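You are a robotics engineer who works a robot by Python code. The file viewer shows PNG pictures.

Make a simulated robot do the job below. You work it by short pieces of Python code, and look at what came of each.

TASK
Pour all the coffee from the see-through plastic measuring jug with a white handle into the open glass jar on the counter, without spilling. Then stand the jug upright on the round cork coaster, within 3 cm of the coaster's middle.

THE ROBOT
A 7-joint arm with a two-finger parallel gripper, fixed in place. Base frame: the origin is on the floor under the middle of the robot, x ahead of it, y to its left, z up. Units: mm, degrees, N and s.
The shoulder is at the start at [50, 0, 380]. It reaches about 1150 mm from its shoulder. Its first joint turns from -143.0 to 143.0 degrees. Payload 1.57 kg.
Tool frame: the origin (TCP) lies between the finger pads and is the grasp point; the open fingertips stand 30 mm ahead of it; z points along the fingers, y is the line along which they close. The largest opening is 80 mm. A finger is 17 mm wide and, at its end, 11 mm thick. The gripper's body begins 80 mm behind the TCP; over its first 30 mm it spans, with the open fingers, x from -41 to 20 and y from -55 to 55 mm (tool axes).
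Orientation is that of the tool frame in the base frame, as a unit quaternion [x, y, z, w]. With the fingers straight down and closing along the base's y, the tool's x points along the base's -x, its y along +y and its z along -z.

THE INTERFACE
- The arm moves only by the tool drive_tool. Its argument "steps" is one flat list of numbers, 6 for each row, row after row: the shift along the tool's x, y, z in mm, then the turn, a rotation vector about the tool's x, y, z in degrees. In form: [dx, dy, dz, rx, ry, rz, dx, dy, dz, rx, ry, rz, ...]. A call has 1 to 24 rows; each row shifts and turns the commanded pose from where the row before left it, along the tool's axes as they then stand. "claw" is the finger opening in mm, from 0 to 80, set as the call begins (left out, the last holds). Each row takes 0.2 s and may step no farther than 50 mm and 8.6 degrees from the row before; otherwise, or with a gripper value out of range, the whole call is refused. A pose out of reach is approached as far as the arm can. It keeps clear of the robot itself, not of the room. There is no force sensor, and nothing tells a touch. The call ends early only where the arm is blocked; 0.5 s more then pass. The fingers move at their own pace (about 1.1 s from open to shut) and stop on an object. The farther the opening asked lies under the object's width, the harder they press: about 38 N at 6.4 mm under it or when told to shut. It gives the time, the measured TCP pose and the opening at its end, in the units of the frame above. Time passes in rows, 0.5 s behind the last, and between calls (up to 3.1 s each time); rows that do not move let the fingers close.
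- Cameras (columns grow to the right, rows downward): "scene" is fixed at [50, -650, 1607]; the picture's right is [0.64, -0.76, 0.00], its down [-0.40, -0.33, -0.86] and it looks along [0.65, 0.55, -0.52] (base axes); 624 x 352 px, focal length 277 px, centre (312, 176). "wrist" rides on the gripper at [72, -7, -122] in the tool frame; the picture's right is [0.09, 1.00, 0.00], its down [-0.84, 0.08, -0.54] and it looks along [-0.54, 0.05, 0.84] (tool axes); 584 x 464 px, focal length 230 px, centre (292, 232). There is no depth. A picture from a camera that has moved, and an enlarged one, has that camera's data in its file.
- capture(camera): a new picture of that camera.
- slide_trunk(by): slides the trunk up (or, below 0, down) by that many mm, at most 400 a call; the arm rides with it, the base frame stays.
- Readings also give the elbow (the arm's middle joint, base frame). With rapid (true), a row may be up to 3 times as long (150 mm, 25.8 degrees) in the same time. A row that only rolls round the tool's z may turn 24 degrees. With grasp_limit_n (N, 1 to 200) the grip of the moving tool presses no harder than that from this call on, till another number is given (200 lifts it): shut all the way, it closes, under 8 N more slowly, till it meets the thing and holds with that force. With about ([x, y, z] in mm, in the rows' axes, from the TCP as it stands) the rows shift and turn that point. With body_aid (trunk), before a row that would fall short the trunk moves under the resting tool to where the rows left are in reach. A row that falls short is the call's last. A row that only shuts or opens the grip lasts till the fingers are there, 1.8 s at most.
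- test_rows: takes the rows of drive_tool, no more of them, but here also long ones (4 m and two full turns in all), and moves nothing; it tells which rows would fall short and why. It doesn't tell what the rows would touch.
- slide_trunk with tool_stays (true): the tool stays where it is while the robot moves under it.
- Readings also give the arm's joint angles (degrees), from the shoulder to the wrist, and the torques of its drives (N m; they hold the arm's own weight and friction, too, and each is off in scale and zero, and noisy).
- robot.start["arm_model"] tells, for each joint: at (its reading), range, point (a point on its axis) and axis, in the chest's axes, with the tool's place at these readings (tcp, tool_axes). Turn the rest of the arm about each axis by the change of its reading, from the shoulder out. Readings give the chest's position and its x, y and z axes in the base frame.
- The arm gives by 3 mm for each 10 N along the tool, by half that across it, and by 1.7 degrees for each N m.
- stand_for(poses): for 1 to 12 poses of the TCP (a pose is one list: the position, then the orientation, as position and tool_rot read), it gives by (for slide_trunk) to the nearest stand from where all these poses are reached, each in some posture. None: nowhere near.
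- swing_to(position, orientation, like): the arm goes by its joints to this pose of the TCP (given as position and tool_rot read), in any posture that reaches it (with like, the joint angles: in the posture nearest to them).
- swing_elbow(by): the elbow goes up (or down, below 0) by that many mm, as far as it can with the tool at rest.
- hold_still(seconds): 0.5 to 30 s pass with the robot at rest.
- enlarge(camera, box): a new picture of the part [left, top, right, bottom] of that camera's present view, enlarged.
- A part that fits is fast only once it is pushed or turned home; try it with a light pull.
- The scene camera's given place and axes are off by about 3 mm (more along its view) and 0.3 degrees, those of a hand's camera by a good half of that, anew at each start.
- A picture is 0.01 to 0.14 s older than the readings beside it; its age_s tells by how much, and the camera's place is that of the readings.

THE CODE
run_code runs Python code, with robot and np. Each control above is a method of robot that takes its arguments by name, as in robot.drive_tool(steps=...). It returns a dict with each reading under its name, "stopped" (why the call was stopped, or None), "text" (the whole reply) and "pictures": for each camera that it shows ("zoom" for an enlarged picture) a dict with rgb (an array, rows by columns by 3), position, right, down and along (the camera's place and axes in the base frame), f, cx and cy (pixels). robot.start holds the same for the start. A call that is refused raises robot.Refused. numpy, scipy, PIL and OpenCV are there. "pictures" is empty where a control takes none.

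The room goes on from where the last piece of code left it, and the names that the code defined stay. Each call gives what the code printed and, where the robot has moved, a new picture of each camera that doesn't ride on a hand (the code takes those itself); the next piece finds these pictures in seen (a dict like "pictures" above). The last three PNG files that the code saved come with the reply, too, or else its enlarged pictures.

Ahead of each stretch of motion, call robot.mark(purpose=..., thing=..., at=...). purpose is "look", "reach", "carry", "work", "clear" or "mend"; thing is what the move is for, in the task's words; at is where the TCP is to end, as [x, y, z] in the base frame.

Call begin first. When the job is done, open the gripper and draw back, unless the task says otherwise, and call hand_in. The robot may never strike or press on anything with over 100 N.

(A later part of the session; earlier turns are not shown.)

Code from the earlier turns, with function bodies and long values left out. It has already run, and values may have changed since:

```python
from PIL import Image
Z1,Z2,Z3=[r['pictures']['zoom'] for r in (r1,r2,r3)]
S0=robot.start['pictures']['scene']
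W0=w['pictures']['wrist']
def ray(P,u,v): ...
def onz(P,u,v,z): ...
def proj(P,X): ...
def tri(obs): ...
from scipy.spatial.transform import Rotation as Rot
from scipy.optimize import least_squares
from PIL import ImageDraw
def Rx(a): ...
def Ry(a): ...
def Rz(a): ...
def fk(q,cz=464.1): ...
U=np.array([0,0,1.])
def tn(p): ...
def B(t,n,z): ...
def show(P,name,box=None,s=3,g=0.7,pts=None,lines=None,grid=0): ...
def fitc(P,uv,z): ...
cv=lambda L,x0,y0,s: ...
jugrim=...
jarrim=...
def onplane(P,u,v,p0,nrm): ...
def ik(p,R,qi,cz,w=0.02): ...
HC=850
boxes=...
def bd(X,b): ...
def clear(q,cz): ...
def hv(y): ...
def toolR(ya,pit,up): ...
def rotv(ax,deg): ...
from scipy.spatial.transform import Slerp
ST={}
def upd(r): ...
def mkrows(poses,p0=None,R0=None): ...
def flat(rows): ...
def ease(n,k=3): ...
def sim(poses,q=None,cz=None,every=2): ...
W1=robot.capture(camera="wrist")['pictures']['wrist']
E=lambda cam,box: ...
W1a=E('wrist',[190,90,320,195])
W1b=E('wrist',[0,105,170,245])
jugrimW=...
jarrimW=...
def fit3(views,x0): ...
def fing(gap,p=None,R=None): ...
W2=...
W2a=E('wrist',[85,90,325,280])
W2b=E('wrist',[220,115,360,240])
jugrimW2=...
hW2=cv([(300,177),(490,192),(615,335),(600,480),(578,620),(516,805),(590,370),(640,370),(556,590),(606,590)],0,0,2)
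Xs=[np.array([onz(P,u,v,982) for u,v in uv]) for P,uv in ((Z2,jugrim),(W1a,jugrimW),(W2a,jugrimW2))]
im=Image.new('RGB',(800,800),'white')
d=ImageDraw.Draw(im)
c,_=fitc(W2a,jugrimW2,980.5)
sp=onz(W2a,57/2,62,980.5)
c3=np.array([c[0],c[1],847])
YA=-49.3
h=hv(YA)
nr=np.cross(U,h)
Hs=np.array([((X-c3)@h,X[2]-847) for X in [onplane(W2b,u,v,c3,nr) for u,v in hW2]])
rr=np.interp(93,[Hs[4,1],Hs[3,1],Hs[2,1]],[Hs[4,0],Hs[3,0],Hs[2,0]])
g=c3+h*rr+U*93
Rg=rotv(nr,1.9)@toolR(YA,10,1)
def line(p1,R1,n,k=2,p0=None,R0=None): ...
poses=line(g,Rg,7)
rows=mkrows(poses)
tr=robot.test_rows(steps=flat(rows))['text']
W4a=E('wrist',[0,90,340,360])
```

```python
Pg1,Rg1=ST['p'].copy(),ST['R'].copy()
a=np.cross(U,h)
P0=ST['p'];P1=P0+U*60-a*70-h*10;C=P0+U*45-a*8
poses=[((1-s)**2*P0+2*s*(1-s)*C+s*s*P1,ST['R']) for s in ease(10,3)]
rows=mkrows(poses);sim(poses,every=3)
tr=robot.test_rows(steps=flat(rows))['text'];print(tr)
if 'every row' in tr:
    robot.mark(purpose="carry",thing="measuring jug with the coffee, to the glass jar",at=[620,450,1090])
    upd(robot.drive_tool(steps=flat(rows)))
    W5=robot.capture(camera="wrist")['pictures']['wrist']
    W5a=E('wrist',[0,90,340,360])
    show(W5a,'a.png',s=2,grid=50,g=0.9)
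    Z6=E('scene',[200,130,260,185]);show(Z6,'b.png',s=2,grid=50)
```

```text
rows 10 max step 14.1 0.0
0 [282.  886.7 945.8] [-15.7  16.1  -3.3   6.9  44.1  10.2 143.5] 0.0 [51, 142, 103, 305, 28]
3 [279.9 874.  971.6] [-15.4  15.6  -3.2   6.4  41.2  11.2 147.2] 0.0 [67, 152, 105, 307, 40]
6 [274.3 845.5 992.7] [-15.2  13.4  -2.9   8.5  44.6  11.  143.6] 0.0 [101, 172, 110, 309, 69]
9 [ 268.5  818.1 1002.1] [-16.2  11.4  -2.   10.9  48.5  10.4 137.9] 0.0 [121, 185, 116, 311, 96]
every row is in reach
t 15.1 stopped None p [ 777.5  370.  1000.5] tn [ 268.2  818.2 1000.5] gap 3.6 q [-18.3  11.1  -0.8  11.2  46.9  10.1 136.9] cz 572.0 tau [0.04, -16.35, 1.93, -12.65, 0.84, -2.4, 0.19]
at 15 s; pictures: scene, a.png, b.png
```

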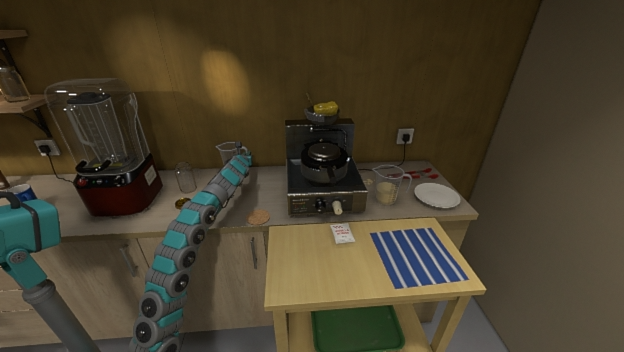

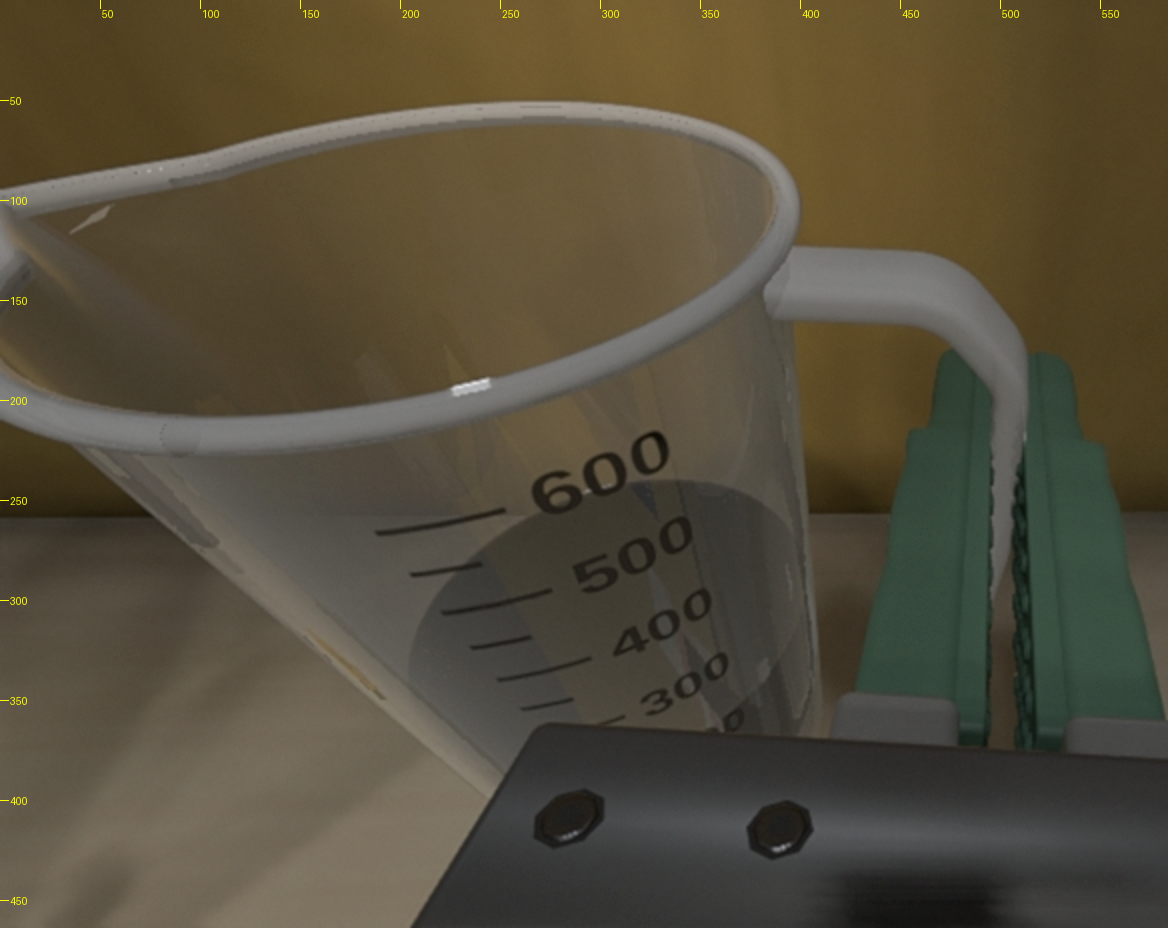

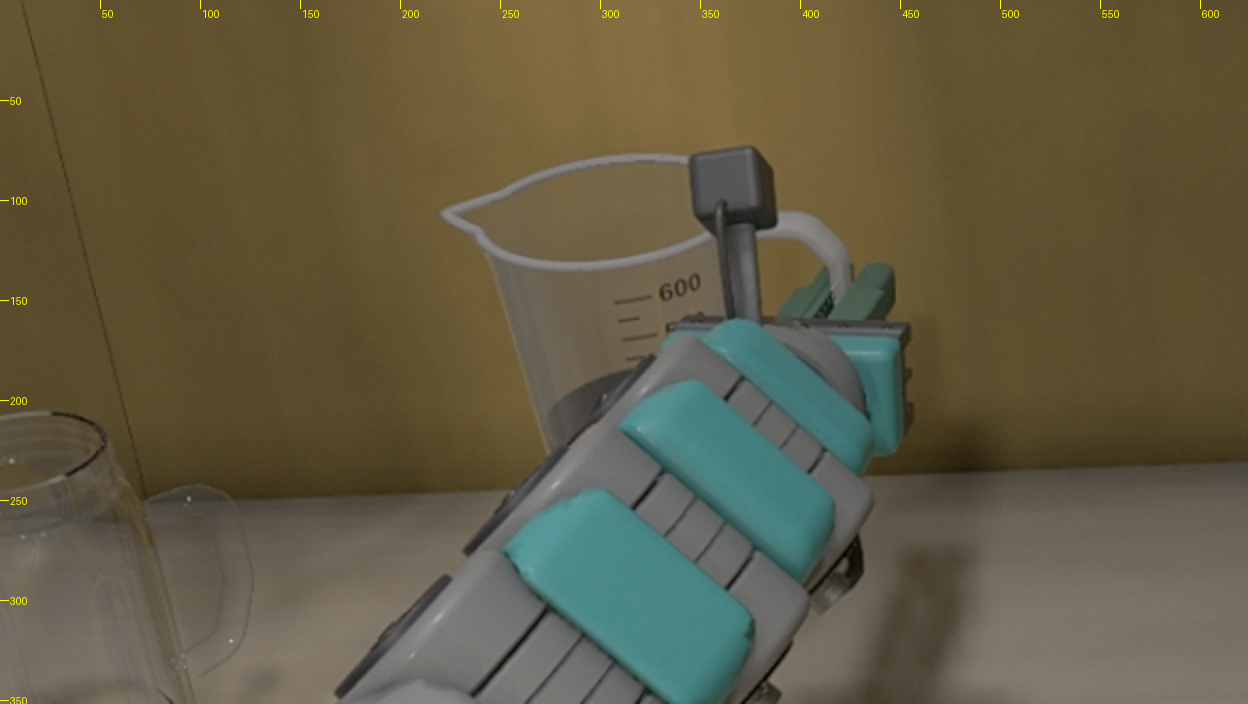

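```python
RJ0=np.c_[h,np.cross(U,h),U];cJ0=c3.copy();HJ=133.5
rw=lambda z:37.3+(47.6-37.3)*z/HJ
def oncone(P,u,v):
    o,d=ray(P,u,v);o=RJ0.T@(o-cJ0);d=RJ0.T@d
    ts=np.arange(50,400,0.05);X=o+ts[:,None]*d;i=np.argmax(np.hypot(X[:,0],X[:,1])<rw(X[:,2]));return X[i]
m2=cv([(480,414),(586,405),(494,464),(555,459),(507,511),(603,500),(520,556),(575,551),(533,600),(618,588),(544,641),(593,635)],0,0,2)
MM=np.array([oncone(W2a,u,v) for u,v in m2]);print(MM[::2])
SP=RJ0.T@(sp-cJ0);SP[1]=0;print('spout',SP)
SEAM=RJ0.T@(onz(W2a,180,151.5,980.5)-cJ0);print(SEAM)
m5=cv([(375,533),(506,510),(410,575),(482,565),(441,613),(552,591),(470,648),(532,638),(497,680),(592,659),(521,710),(573,700)],0,0,2)
rim5=cv([(330,140),(430,120),(540,112),(640,119),(730,146),(785,210),(755,272),(680,322),(590,362),(470,399),(350,423),(250,434),(170,436),(80,424),(20,398)],0,0,2)
def toolcam(P,p,R):
    Q=dict(P);Q['position']=R.T@(np.array(P['position'])-p)
    for k in('right','down','along'):Q[k]=R.T@np.array(P[k])
    return Q
th=np.radians(np.arange(0,360,0.25));RIM=np.c_[48.2*np.cos(th),48.2*np.sin(th),np.full(len(th),HJ)]
def fitjug(Q,marks,rim,x0,hpts=None):
    def f(x):
        R=Rot.from_rotvec(x[3:]).as_matrix();r=[]
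        r.append((proj(Q,MM[:len(marks)]@R.T+x[:3])-marks).ravel())
        pr=proj(Q,RIM@R.T+x[:3]);r.append([np.linalg.norm(pr-u,axis=1).min() for u in rim])
        r.append([2*((R@[82.4,0,93]+x[:3])[1])])
        return np.concatenate(r)
    r=least_squares(f,x0,x_scale=[1,1,1,.01,.01,.01]);print('res',np.abs(r.fun).max().round(1),np.sqrt((r.fun**2).mean()).round(2));return r.x
x0=np.r_[Rg1.T@(cJ0-Pg1),Rot.from_matrix(Rg1.T@RJ0).as_rotvec()]
Q5=toolcam(W5a,ST['p'],ST['R'])
x5=fitjug(Q5,np.array(m5),np.array(rim5),x0)
cT,RT=x5[:3],Rot.from_rotvec(x5[3:]).as_matrix()
print('in tool',cT,x0[:3],'rot change (jug axes)',np.degrees(Rot.from_matrix(Rot.from_rotvec(x0[3:]).as_matrix().T@RT).as_rotvec()))
print('spout in tool',RT@SP+cT,'handle',RT@[82.4,0,93]+cT)
def jugworld(p=None,R=None):
    p=ST['p'] if p is None else p;R=ST['R'] if R is None else R
    return p+R@cT,R@RT
HND=np.array([[47,0,126.6],[70,0,126.8],[82.8,0,112],[82.5,0,94],[81.4,0,74],[75,0,40]])
BOT=np.c_[37.3*np.cos(th),37.3*np.sin(th),0*th]
def juglines(c,R): return [RIM[::20]@R.T+c,BOT[::20]@R.T+c,HND@R.T+c,np.array([RIM[630],SP,RIM[810]])@R.T+c]
cw,Rw=jugworld();print(cw,'axis',Rw[:,2]*57.3)
show(W5a,'a.png',s=2,lines=juglines(cw,Rw),pts=MM@Rw.T+cw);show(Z6,'b.png',s=2,lines=juglines(cw,Rw)+fing(3.6))
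show(W5,'c.png',s=2)
```

```text
[[ 10.3 -45.2 117.5]
 [ 10.1 -44.6 109.4]
 [ 10.  -44.  101.2]
 [  9.8 -43.4  92.8]
 [  9.8 -42.6  83.9]
 [  9.5 -42.   74.9]]
spout [-64.1   0.  133.5]
[  1.  -48.7 133.5]
res 2.7 0.89
in tool [-97.4 -75.9  16.3] [-96.9 -78.   17.3] rot change (jug axes) [-0.4 -0.8 -1.2]
spout in tool [  30.6 -147.4   -4.1] handle [-1.5  1.1 -1.5]
[725.1 429.7 904.5] axis [-0.4  1.2 57.3]
at 15 s; pictures: a.png, b.png, c.png
```

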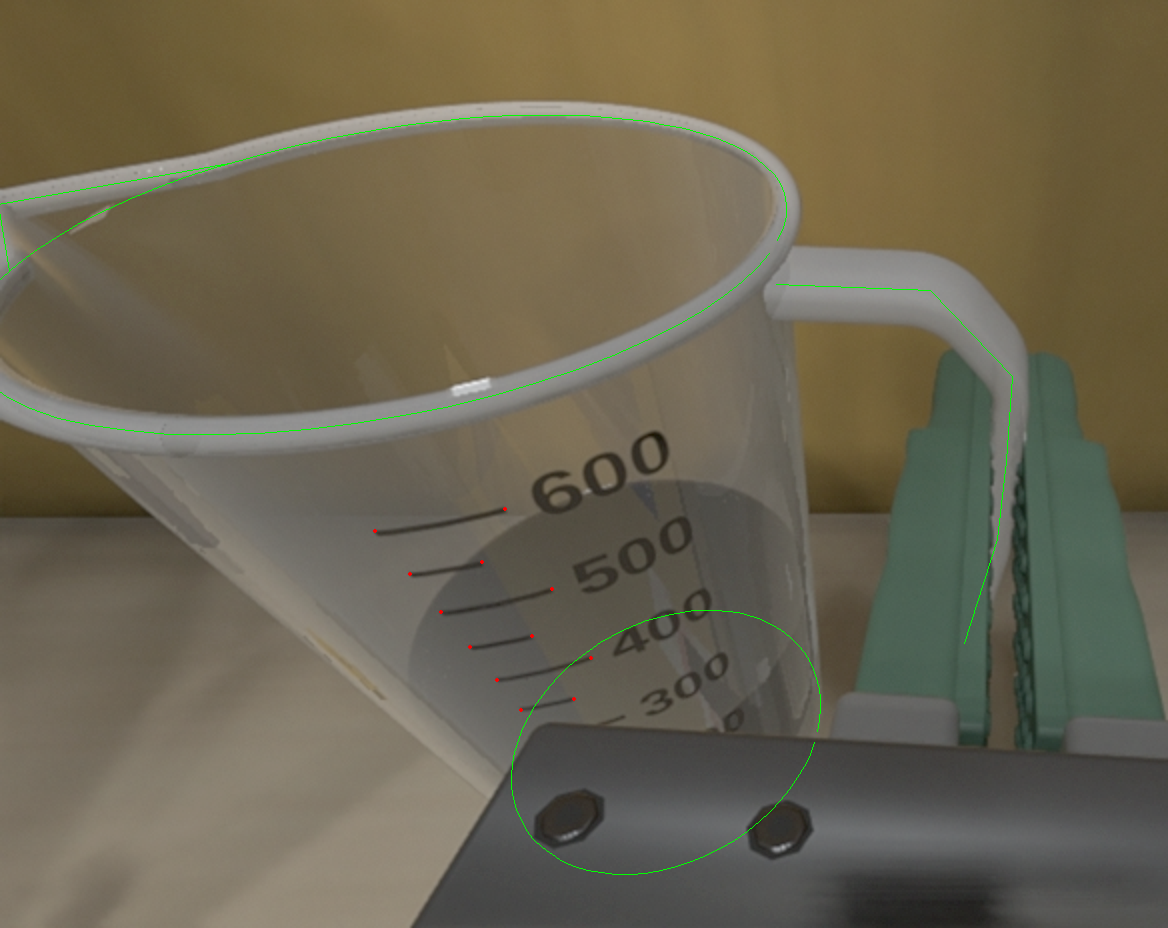

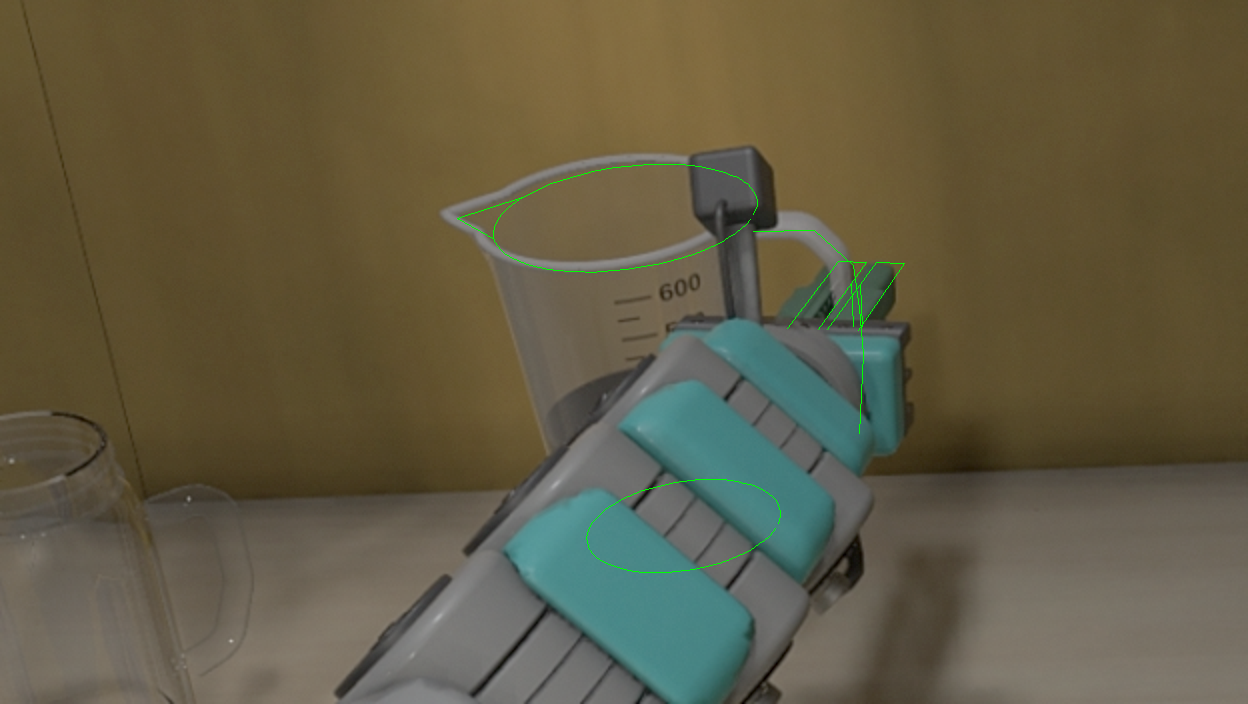

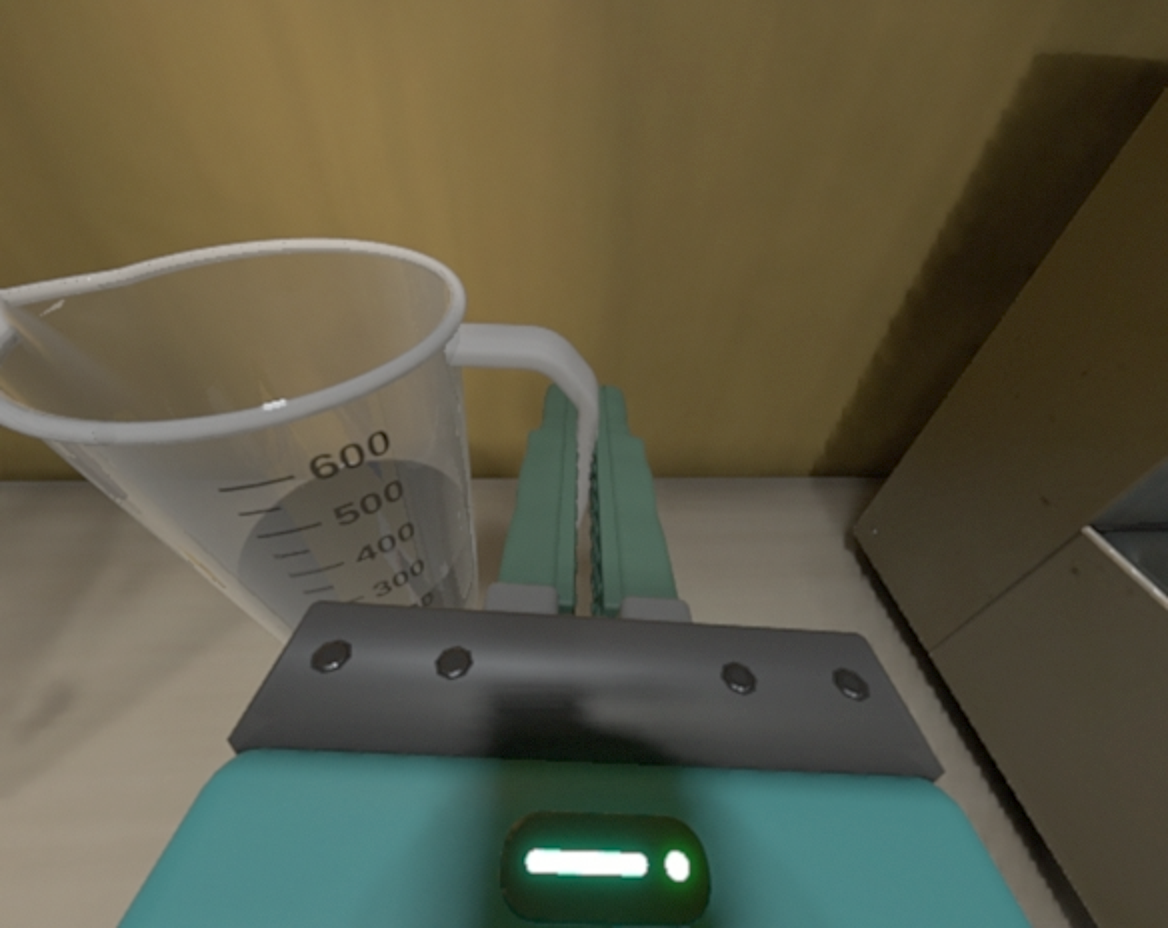

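```python
def corr(P,dx=5.0/1774,dy=2.0/1774):
    Q=dict(P);Q['cx']=P['cx']-dx*P['f'];Q['cy']=P['cy']-dy*P['f'];return Q
print(Z6['f'])
wl=[(W1,[(130,160.5),(350,171.5)]),(W1a,[(20,323.5),(560,352.5)]),(W2a,[(10,289.5),(150,292.5),(520,302)]),(W2b,[(340,366),(570,372)]),(W4a,[(20,272.5),(100,272)]),(W5a,[(20,259),(80,258.5),(570,256.5)]),(W1b,[(401,179),(570,189)])]
for z in (843,847,851):
    print(z,[np.round(np.mean([tn(onz(P,u,v,z))[1] for u,v in uv]),1) for P,uv in wl],'scene',tn(onz(corr(Z2),420,225.2,z))[1].round(1),tn(onz(corr(Z3),420,81.5,z))[1].round(1))
print('jar',fit3([(corr(Z3),jarrim),(W1b,jarrimW)],[528,548,978,31]))
for z in (974,976,978,980): print(z,fitc(corr(Z3),jarrim,z),fitc(W1b,jarrimW,z))
jbS=cv([(262,755),(300,793),(380,811),(480,790),(560,760),(620,725),(645,680)],220,20,4)
jbW=cv([(315,872),(345,895),(400,900),(500,886),(600,862),(690,826),(735,780)],0,0,2)
im=Image.new('RGB',(800,800),'white');d=ImageDraw.Draw(im)
for X,col in zip([np.array([onz(P,u,v,z) for u,v in uv]) for P,uv,z in ((corr(Z3),jbS,848),(W1b,jbW,848),(corr(Z3),jarrim,977),(W1b,jarrimW,977))],('red','green','orange','blue')):
    for x in tn(X-[530,548,0]): d.ellipse([400+x[0]*6-4,400-x[1]*6-4,400+x[0]*6+4,400-x[1]*6+4],fill=col)
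d.line([400,0,400,800],fill='gray');d.line([0,400,800,400],fill='gray')
im.save('a.png')
print('jar handle',tn(tri([(corr(Z3),220+640/4,20+222/4),(W1b,650/2,291/2)])[0]))
Z7=E('scene',[35,70,205,225]);show(Z7,'b.png',s=2.5,grid=50)
```

```text
1772.2
843 [np.float64(964.7), np.float64(966.4), np.float64(959.8), np.float64(965.7), np.float64(956.3), np.float64(956.8), np.float64(961.7)] scene 964.2 960.1
847 [np.float64(957.0), np.float64(958.7), np.float64(954.9), np.float64(960.7), np.float64(952.6), np.float64(952.9), np.float64(954.0)] scene 957.0 952.9
851 [np.float64(949.3), np.float64(951.0), np.float64(949.9), np.float64(955.6), np.float64(948.9), np.float64(948.9), np.float64(946.4)] scene 949.8 945.7
jar (array([528.4, 539.7, 979.6,  30.9]), np.float64(1.14))
974 (array([532.1, 550.2,  31. ]), np.float64(0.4827569888518397)) (array([529.9, 559.1,  32.1]), np.float64(0.7092995543826497))
976 (array([530.6, 546.4,  30.9]), np.float64(0.4812316902267746)) (array([529.8, 552.3,  31.6]), np.float64(0.6970807853105931))
978 (array([529.1, 542.6,  30.9]), np.float64(0.47970639173937357)) (array([529.7, 545.4,  31. ]), np.float64(0.6848620160355843))
980 (array([527.6, 538.8,  30.8]), np.float64(0.4781810932217745)) (array([529.6, 538.6,  30.5]), np.float64(0.6726432469052135))
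jar handle [ 21.4 789.2 945.1]
at 15 s; pictures: a.png, b.png
```

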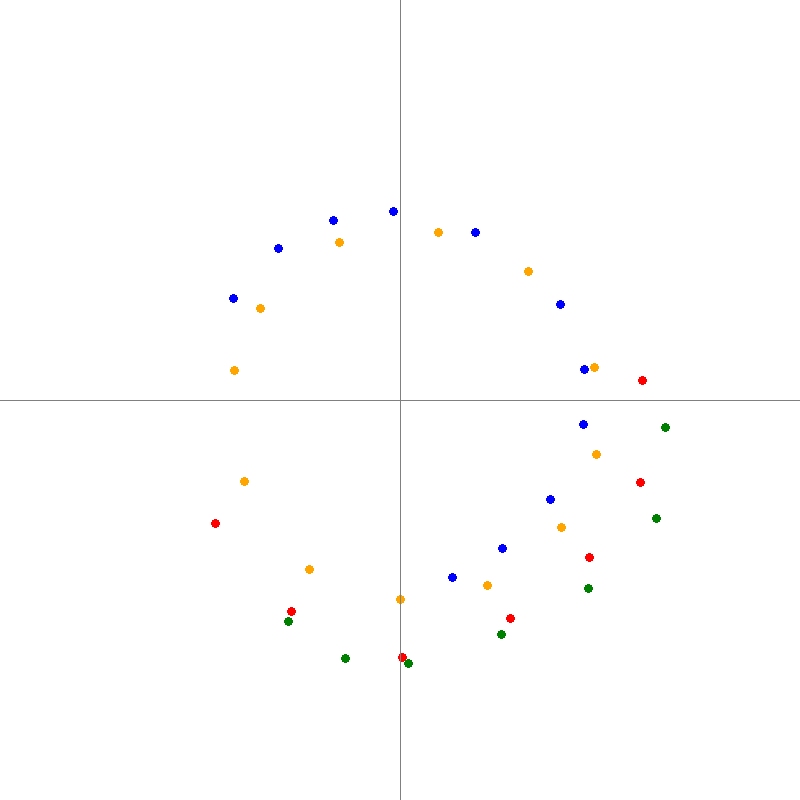

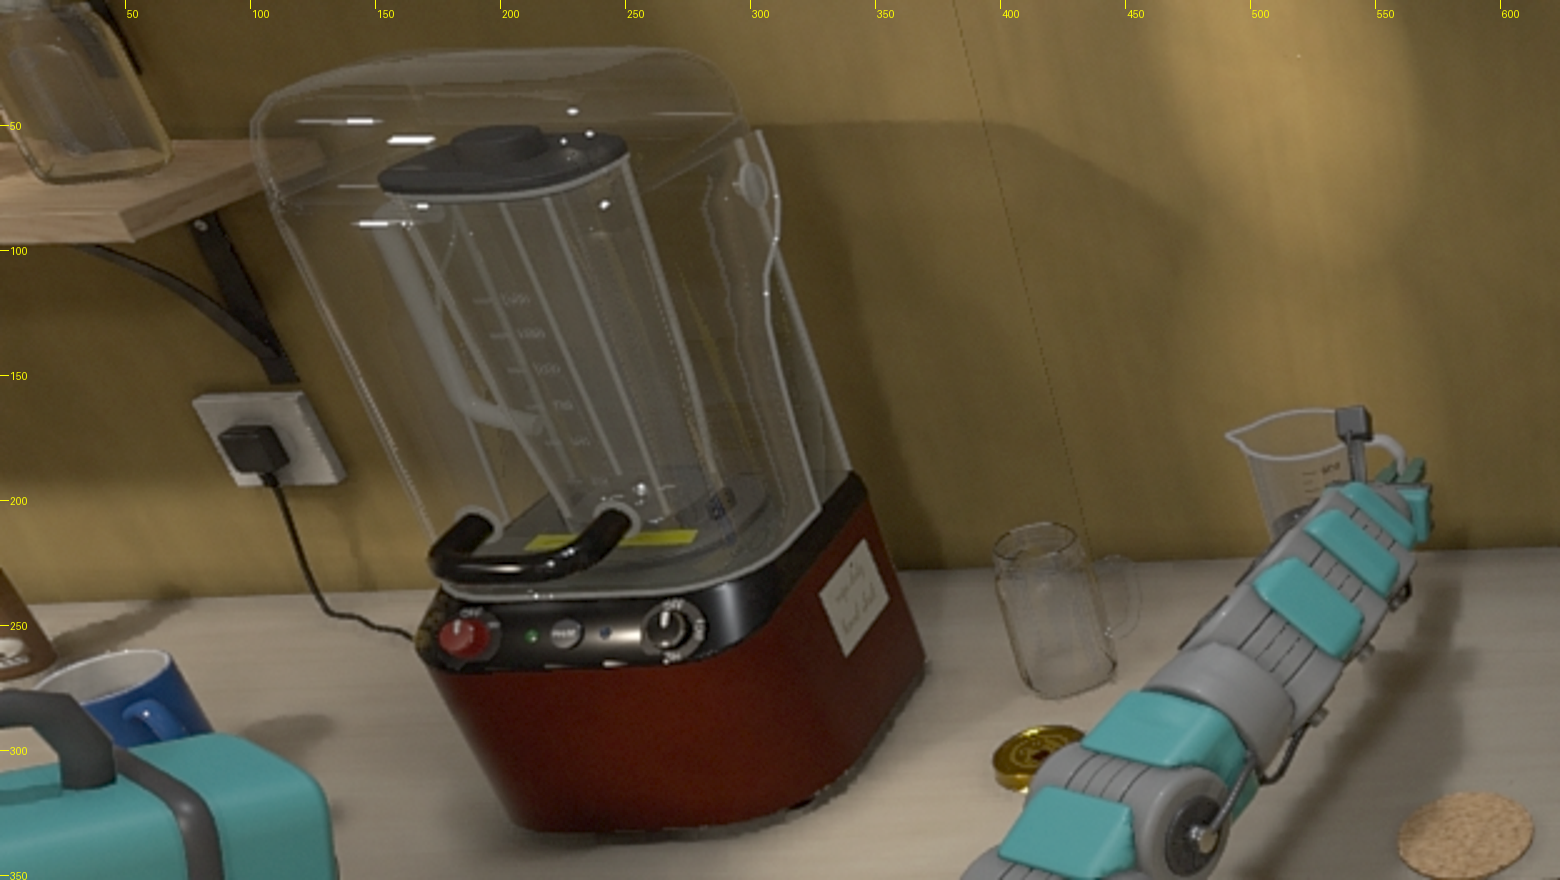

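```python
JAR=np.array([529.4,543.3,978.5]);boxes['blender']=([-450,540,HC],[-152,900,HC+480])
gx=np.mgrid[-48:48:1.5,-48:48:1.5,5:133.5:1.5].reshape(3,-1).T;gx=gx[np.hypot(gx[:,0],gx[:,1])<rw(gx[:,2])-0.8]
print('V at 200 mark',(gx[:,2]<49.5).sum()*1.5**3/1000,'600',(gx[:,2]<117.5).sum()*1.5**3/1000)
for t_ in range(45,96,5):
    up=np.array([np.sin(np.radians(t_)),0,np.cos(np.radians(t_))])
    print(t_,[round(((gx@up)<(np.array(L)@up)).sum()*1.5**3/1000) for L in ([-63,0,133.5],[-47,0,133.5],[-45,0,110])])
zz=np.arange(0,134,4.);aa_=np.radians(np.arange(0,360,8))
JS=np.array([[(rw(z)+(2.5 if z>128 else .5))*np.cos(t),(rw(z)+(2.5 if z>128 else .5))*np.sin(t),z] for z in zz for t in aa_]+[np.array([-46,0,106])*(1-s)+np.array([-66,0,133.5])*s for s in np.linspace(0,1,10)])
JARS=np.array([[JAR[0]+r*np.cos(t),JAR[1]+r*np.sin(t),z] for r,z in [(32.5,979),(34,970),(36,962),(42,952),(45,940),(45,920),(45,900),(45,880),(45,860)] for t in aa_]+[B(-28,758,0)+(B(49,31,0)/58)*r+U*z+B(-31,49,0)/58*w for r,z in[(45,946),(55,947),(65,944),(72,935),(75,915),(72,895)] for w in(-7,0,7)])
from scipy.spatial import cKDTree
KD=cKDTree(JARS)
def jugclear(p,R):
    c,Rj=jugworld(p,R);X=JS@Rj.T+c;return round(KD.query(X)[0].min(),1),round(X[:,2].min()-850,1)
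def pourpose(ya,t_,lip):
    h=hv(ya);a=np.cross(U,h);Rj=rotv(a,-t_)@np.c_[h,a,U];R=Rj@RT.T
    return lip-R@(RT@SP+cT),R
for ya in (-55,-45,-35,-25):
    q=ST['q']
    for t_ in (20,48,65,85,105):
        p,R=pourpose(ya,t_,JAR+hv(ya)*11+U*17);q,e=ik(p,R,q,572)
        pts=fk(q,572)[2];o=S0['position'];dd=(JAR+U*10-o);dd/=np.linalg.norm(dd)
        los=np.linalg.norm(np.cross(pts[:-1]-o,dd),axis=1).min()
        if t_>20: print(ya,t_,p,q,round(e,1),clear(q,572)['blender'],jugclear(p,R),'los',round(los))
```

```text
V at 200 mark 210.22875 600 600.908625
45 [331, 425, 304]
50 [270, 376, 259]
55 [199, 319, 210]
60 [131, 251, 160]
65 [74, 184, 115]
70 [30, 122, 76]
75 [5, 68, 42]
80 [0, 26, 16]
85 [0, 1, 1]
90 [0, 0, 0]
95 [0, 0, 1]
-55 48 [ 609.6  431.7 1077.4] [-13.6   3.6 -15.6  14.2  27.9   8.4 139.1] 0.0 146 (np.float64(12.7), np.float64(75.8)) los 19
-55 65 [ 592.7  455.8 1110.7] [-10.7   4.3 -17.7  10.9  17.3  10.8 137.1] 0.0 101 (np.float64(18.7), np.float64(113.0)) los 49
-55 85 [ 566.8  492.9 1136.9] [-11.    5.7 -19.2   7.3   4.1  13.5 131.2] 0.0 48 (np.float64(23.7), np.float64(143.6)) los 92
-55 105 [ 537.2  535.1 1146.1] [-14.4   7.3 -20.4   4.9  -8.6  15.3 121.6] 0.0 0 (np.float64(25.6), np.float64(143.6)) los 130
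-45 48 [ 627.8  447.3 1077.4] [-24.8   5.8  -6.7  14.2  29.8   7.9 118.6] 0.0 165 (np.float64(12.8), np.float64(75.8)) los 23
-45 65 [ 606.9  468.2 1110.7] [-22.4   6.   -9.8  12.1  21.6   9.  116.3] 0.0 120 (np.float64(18.8), np.float64(113.0)) los 33
-45 85 [ 574.9  500.2 1136.9] [-21.2   6.1 -13.   10.2  12.7   9.8 111.3] 0.0 66 (np.float64(23.7), np.float64(143.6)) los 77
-45 105 [ 538.5  536.6 1146.1] [-20.8   6.  -16.2   9.4   5.3   9.6 104.3] 0.0 18 (np.float64(25.6), np.float64(143.6)) los 110
-35 48 [ 642.9  465.9 1077.4] [-29.3   8.   -1.3  12.1  38.8  10.3 100. ] 0.0 183 (np.float64(12.8), np.float64(75.8)) los 41
-35 65 [ 618.8  482.8 1110.7] [-28.6   7.7  -3.9  11.   32.8  10.1  94.5] 0.0 139 (np.float64(18.8), np.float64(113.0)) los 2
-35 85 [ 581.7  508.7 1136.9] [-28.8   7.1  -6.7  10.8  27.1   9.1  85.7] 0.0 86 (np.float64(23.7), np.float64(143.6)) los 53
-35 105 [ 539.6  538.3 1146.1] [-30.6   6.1  -9.3  11.8  22.7   7.1  74.8] 0.0 38 (np.float64(25.6), np.float64(143.6)) los 89
-25 48 [ 654.7  486.8 1077.4] [-27.   10.9  -0.4   8.4  48.8  14.6  91.3] 0.0 198 (np.float64(12.7), np.float64(75.8)) los 77
-25 65 [ 628.   499.2 1110.7] [-27.2  10.1  -2.1   8.2  45.6  13.6  81.3] 0.0 156 (np.float64(18.7), np.float64(113.0)) los 43
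-25 85 [ 586.9  518.4 1136.9] [-29.1   8.6  -3.8   9.4  44.4  11.5  65.3] 0.0 106 (np.float64(23.7), np.float64(143.6)) los 15
-25 105 [ 540.3  540.1 1146.1] [-35.1   6.7  -3.9  12.   44.8   8.3  44.1] 0.0 60 (np.float64(25.6), np.float64(143.6)) los 59
at 15 s; pictures: none, as the robot has not moved
```

```python
YP=-27.;hP=hv(YP)
cw,Rw=jugworld();lip0=Rw@SP+cw;ya0=np.degrees(np.arctan2(Rw[1,0],Rw[0,0]));print(lip0,ya0)
lip1=JAR+hP*14+U*23
pA,RA=pourpose(ya0,0,lip0);dR=Rot.from_matrix(ST['R']@RA.T).as_rotvec()
poses=[]
for s in ease(20,4):
    lip=lip0+(lip1-lip0)*s+U*12*np.sin(np.pi*s)
    p,R=pourpose(ya0+(YP-ya0)*s,45*s,lip)
    R=Rot.from_rotvec(dR*(1-s)).as_matrix()@R;poses.append((lip-R@(RT@SP+cT),R))
print([tuple(map(float,jugclear(*x))) for x in poses]);sim(poses,every=4);rows=mkrows(poses)
tr=robot.test_rows(steps=flat(rows))['text'];print(tr)
if 'every row' in tr and min(jugclear(*x)[0] for x in poses)>12:
    robot.mark(purpose="carry",thing="measuring jug with the coffee, to the glass jar",at=[float(x) for x in poses[-1][0]])
    upd(robot.drive_tool(steps=flat(rows)));CMD=poses[-1]
    cw,Rw=jugworld();print('lip-jar',tn(Rw@SP+cw-JAR),'want',tn(lip1-JAR),np.degrees(np.arccos(Rw[2,2])))
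    W6=robot.capture(camera="wrist")['pictures']['wrist']
    JR=np.c_[31*np.cos(th),31*np.sin(th),0*th][::20]+JAR
    show(W6,'a.png',s=2,lines=juglines(cw,Rw)+[JR])
    Z8=E('scene',[160,125,240,195]);show(corr(Z8),'b.png',s=2,lines=juglines(cw,Rw)+[JR]);show(Z8,'c.png',s=2)
```

```text
[ 683.4  481.9 1036.7] -50.48167174263571
[(112.5, 54.1), (110.8, 54.9), (107.8, 56.2), (103.5, 58.0), (99.2, 59.9), (94.8, 61.8), (90.2, 63.7), (85.5, 65.5), (80.7, 67.1), (75.7, 68.5), (67.7, 69.8), (59.8, 70.9), (51.9, 71.8), (44.4, 72.6), (37.5, 73.3), (31.3, 74.0), (25.5, 74.6), (21.5, 75.2), (19.1, 75.5), (17.9, 75.7)]
0 [ 266.7  818.1 1002.2] [-18.1  11.3  -0.9  10.9  46.4  10.3 137.1] 0.0 [121, 186, 117, 322, 96]
4 [ 244.   817.5 1023.8] [-18.2  11.6  -1.2   9.5  44.9  12.1 131.7] 0.0 [136, 202, 134, 318, 97]
8 [ 210.5  816.9 1047.1] [-18.9  11.8  -1.5   8.1  44.3  13.7 123.9] 0.0 [143, 219, 161, 304, 97]
12 [ 170.9  815.1 1063.8] [-20.4  11.7  -1.8   7.6  45.6  14.5 113.7] 0.0 [149, 229, 196, 270, 99]
16 [ 125.6  810.4 1074. ] [-22.9  11.   -1.9   8.2  48.6  14.5 100.8] 0.0 [157, 242, 224, 223, 104]
19 [ 107.4  807.7 1076.6] [-24.1  10.7  -1.8   8.6  50.1  14.3  95.3] 0.0 [161, 248, 235, 205, 107]
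rows 20 max step 12.1 2.9
every row is in reach
t 19.6 stopped None p [ 658.6  479.1 1076.5] tn [ 107.2  807.3 1076.5] gap 3.6 q [-23.9  10.4  -1.8   9.   51.4  14.2  93.9] cz 572.0 tau [0.17, -15.17, 3.19, -12.72, 1.02, -2.66, 0.06]
lip-jar [13.3  4.1 22.6] want [13.2  4.7 23. ] 45.12118737962958
at 20 s; pictures: scene, a.png, b.png, c.png
```

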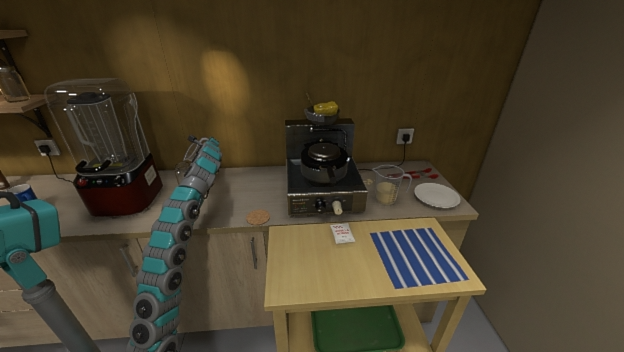

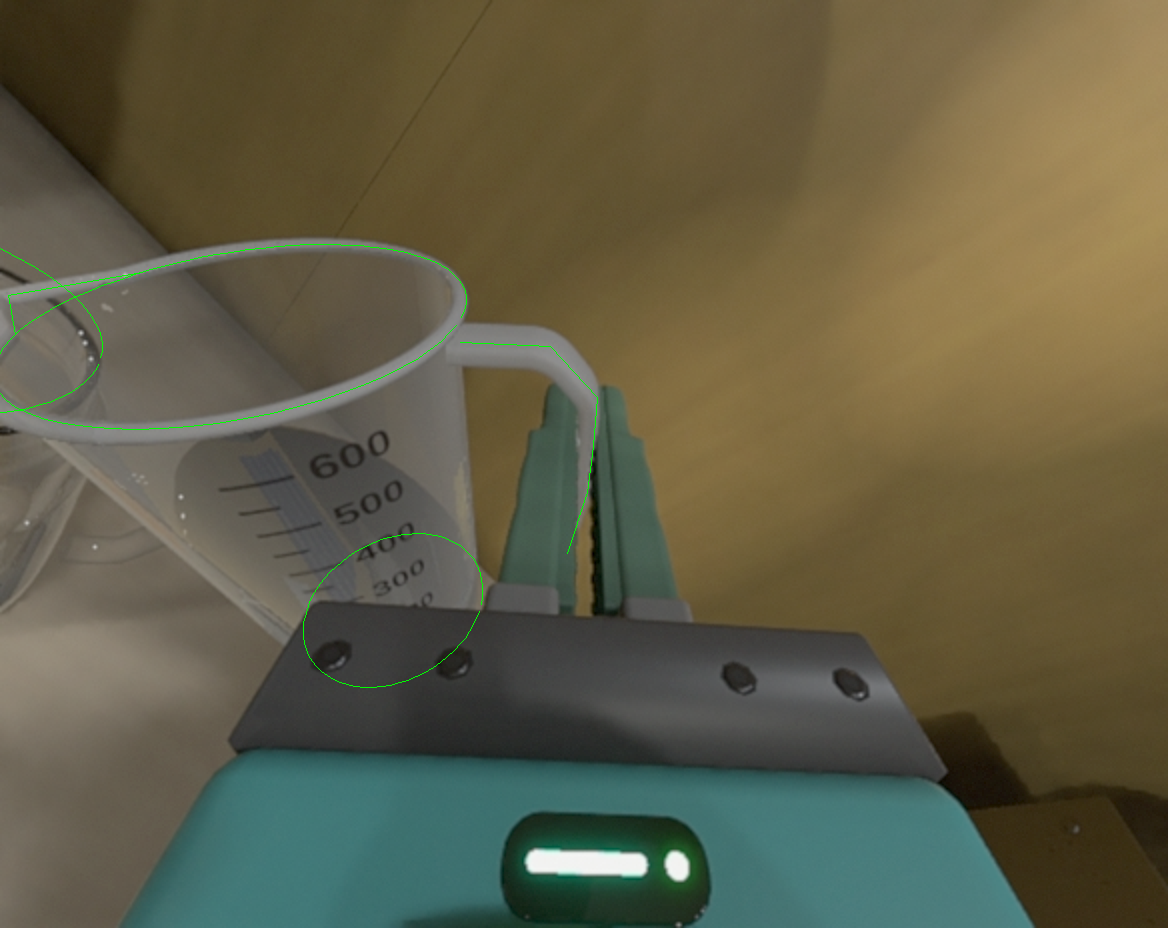

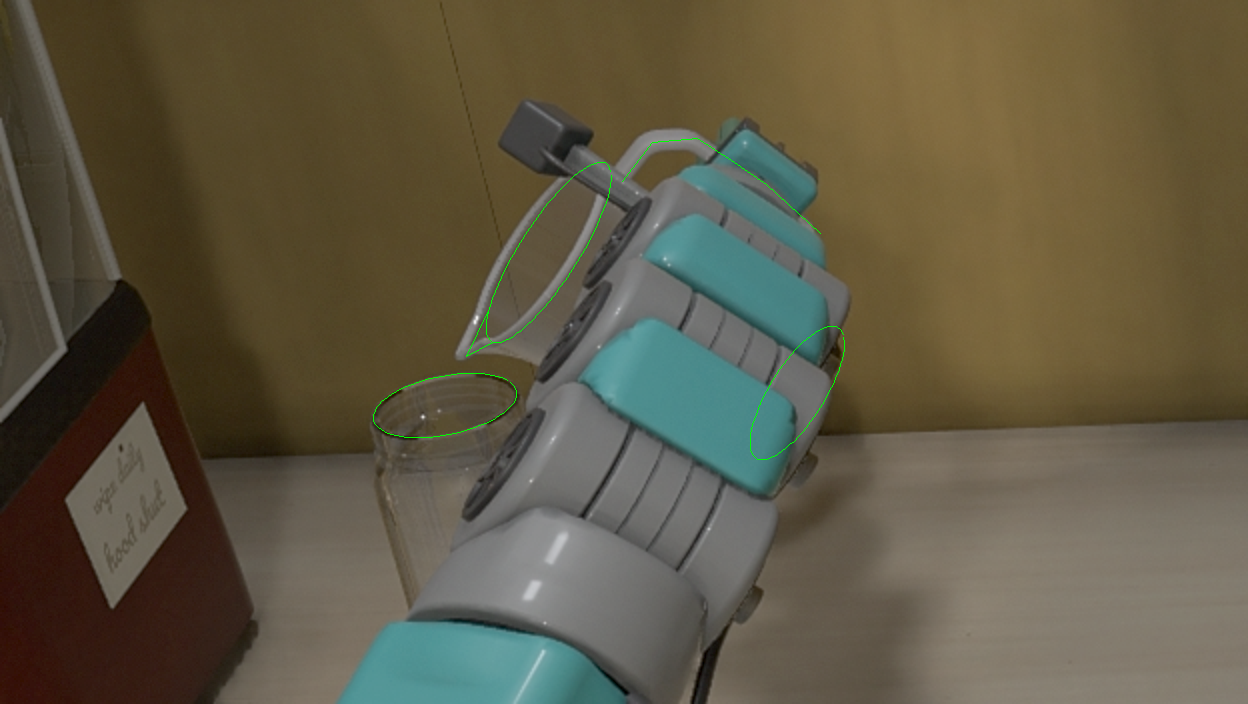

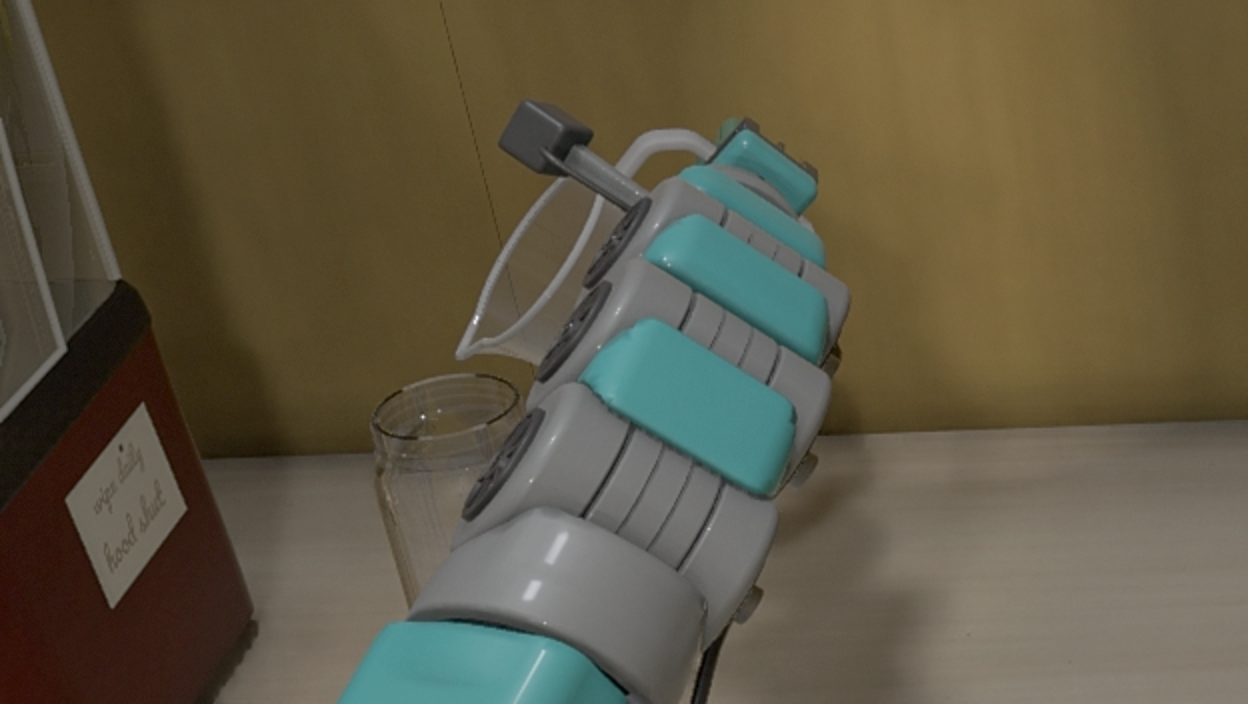

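```python
r=robot.capture(camera="wrist");print({k:v for k,v in r.items() if k not in('pictures',)})
W6=r['pictures']['wrist']
np.set_printoptions(precision=3)
for P,p,R in ((W6,ST['p'],ST['R']),):
    Q=toolcam(P,p,R);print(Q['position'],Q['right'],Q['along'])
print(Q5['position'],Q5['right'],Q5['along'])
Q0=toolcam(W0,np.array(robot.start['position']),Rot.from_quat(robot.start['tool_rot']).as_matrix());print(Q0['position'],Q0['right'],Q0['along'])
np.set_printoptions(precision=1)
W6a=E('wrist',[0,120,140,240]);W6b=E('wrist',[0,90,340,360])
show(W6a,'a.png',s=2,grid=50,lines=[JR]);show(W6b,'b.png',s=2,grid=50)
```

```text
{'stopped': None, 'text': 'taken', 'taken': ''}
[  70.338   -7.781 -121.813] [0.091 0.996 0.003] [-0.541  0.046  0.84 ]
[  70.974   -6.226 -121.842] [ 0.091  0.996 -0.002] [-0.54   0.051  0.84 ]
[  71.2     -5.76  -119.912] [0.091 0.996 0.002] [-0.54   0.048  0.84 ]
at 20 s; pictures: a.png, b.png
```

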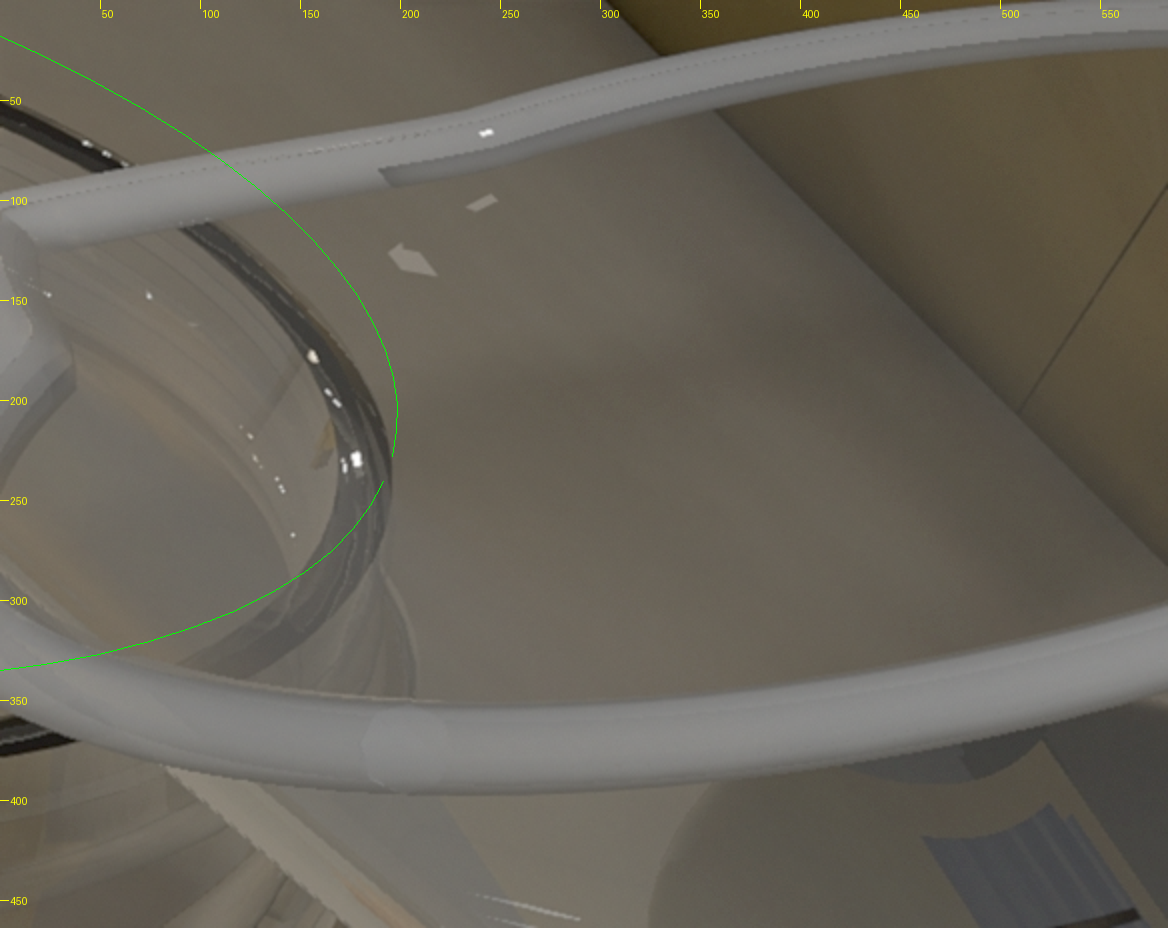

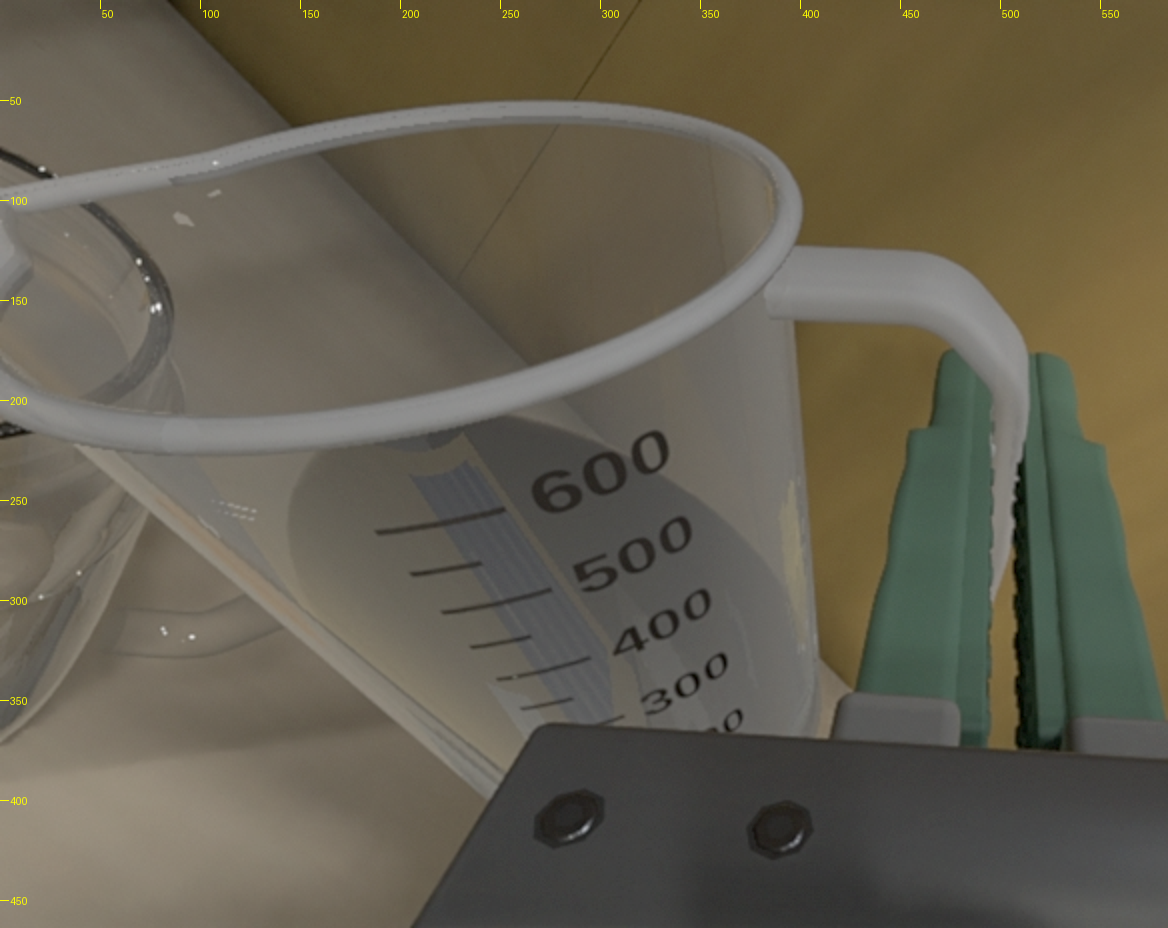

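```python
jr6=cv([(5,112),(85,152),(200,232),(270,296),(320,362),(352,425),(365,490),(355,560),(315,615),(260,655),(210,677),(60,733),(5,742)],0,0,2)
for z in (972,975,978.5,982): 
    c,e=fitc(W6a,jr6,z);print(z,c,round(e,2),tn(np.r_[c[:2],z]-JAR))
print('joint',fit3([(corr(Z3),jarrim),(W1b,jarrimW),(W6a,jr6)],[528,548,978,31]))
print('scene+6',fit3([(corr(Z3),jarrim),(W6a,jr6)],[528,548,978,31]))
print('w1+6',fit3([(W1b,jarrimW),(W6a,jr6)],[528,548,978,31]))
# jug pose in this camera's own (noisy) frame
x6=fitjug(W6b,np.array(m5),np.array(rim5),np.r_[cw,Rot.from_matrix(Rw).as_rotvec()])
lip6=Rot.from_rotvec(x6[3:]).apply(SP)+x6[:3];print('lip by camera',lip6,'by reading',Rw@SP+cw)
print('seam at the counter',onz(W6a,510,206,850),onz(W1b,401,179,850),onz(corr(Z3),357,83.5,850))
```

```text
972 [527.6 541.1  32.3] 0.54 [ 0.3 -2.8 -6.5]
975 [528.  538.8  31.7] 0.53 [ 2.3 -4.1 -3.5]
978.5 [528.5 536.1  31. ] 0.52 [ 4.6 -5.6  0. ]
982 [529.1 533.3  30.3] 0.51 [ 7.  -7.1  3.5]
joint (array([528. , 535.5, 981. ,  30.9]), np.float64(1.82))
scene+6 (array([527.1, 534. , 982.1,  31.2]), np.float64(2.11))
w1+6 (array([529.4, 533.9, 981.4,  30.1]), np.float64(0.61))
res 743.2 123.11
lip by camera [ 623.1  512.1 1118.5] by reading [ 541.5  536.5 1001.1]
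seam at the counter [643.5 697.8 850. ] [644. 698. 850.] [641.1 700.4 850. ]
at 20 s; pictures: none, as the robot has not moved
```

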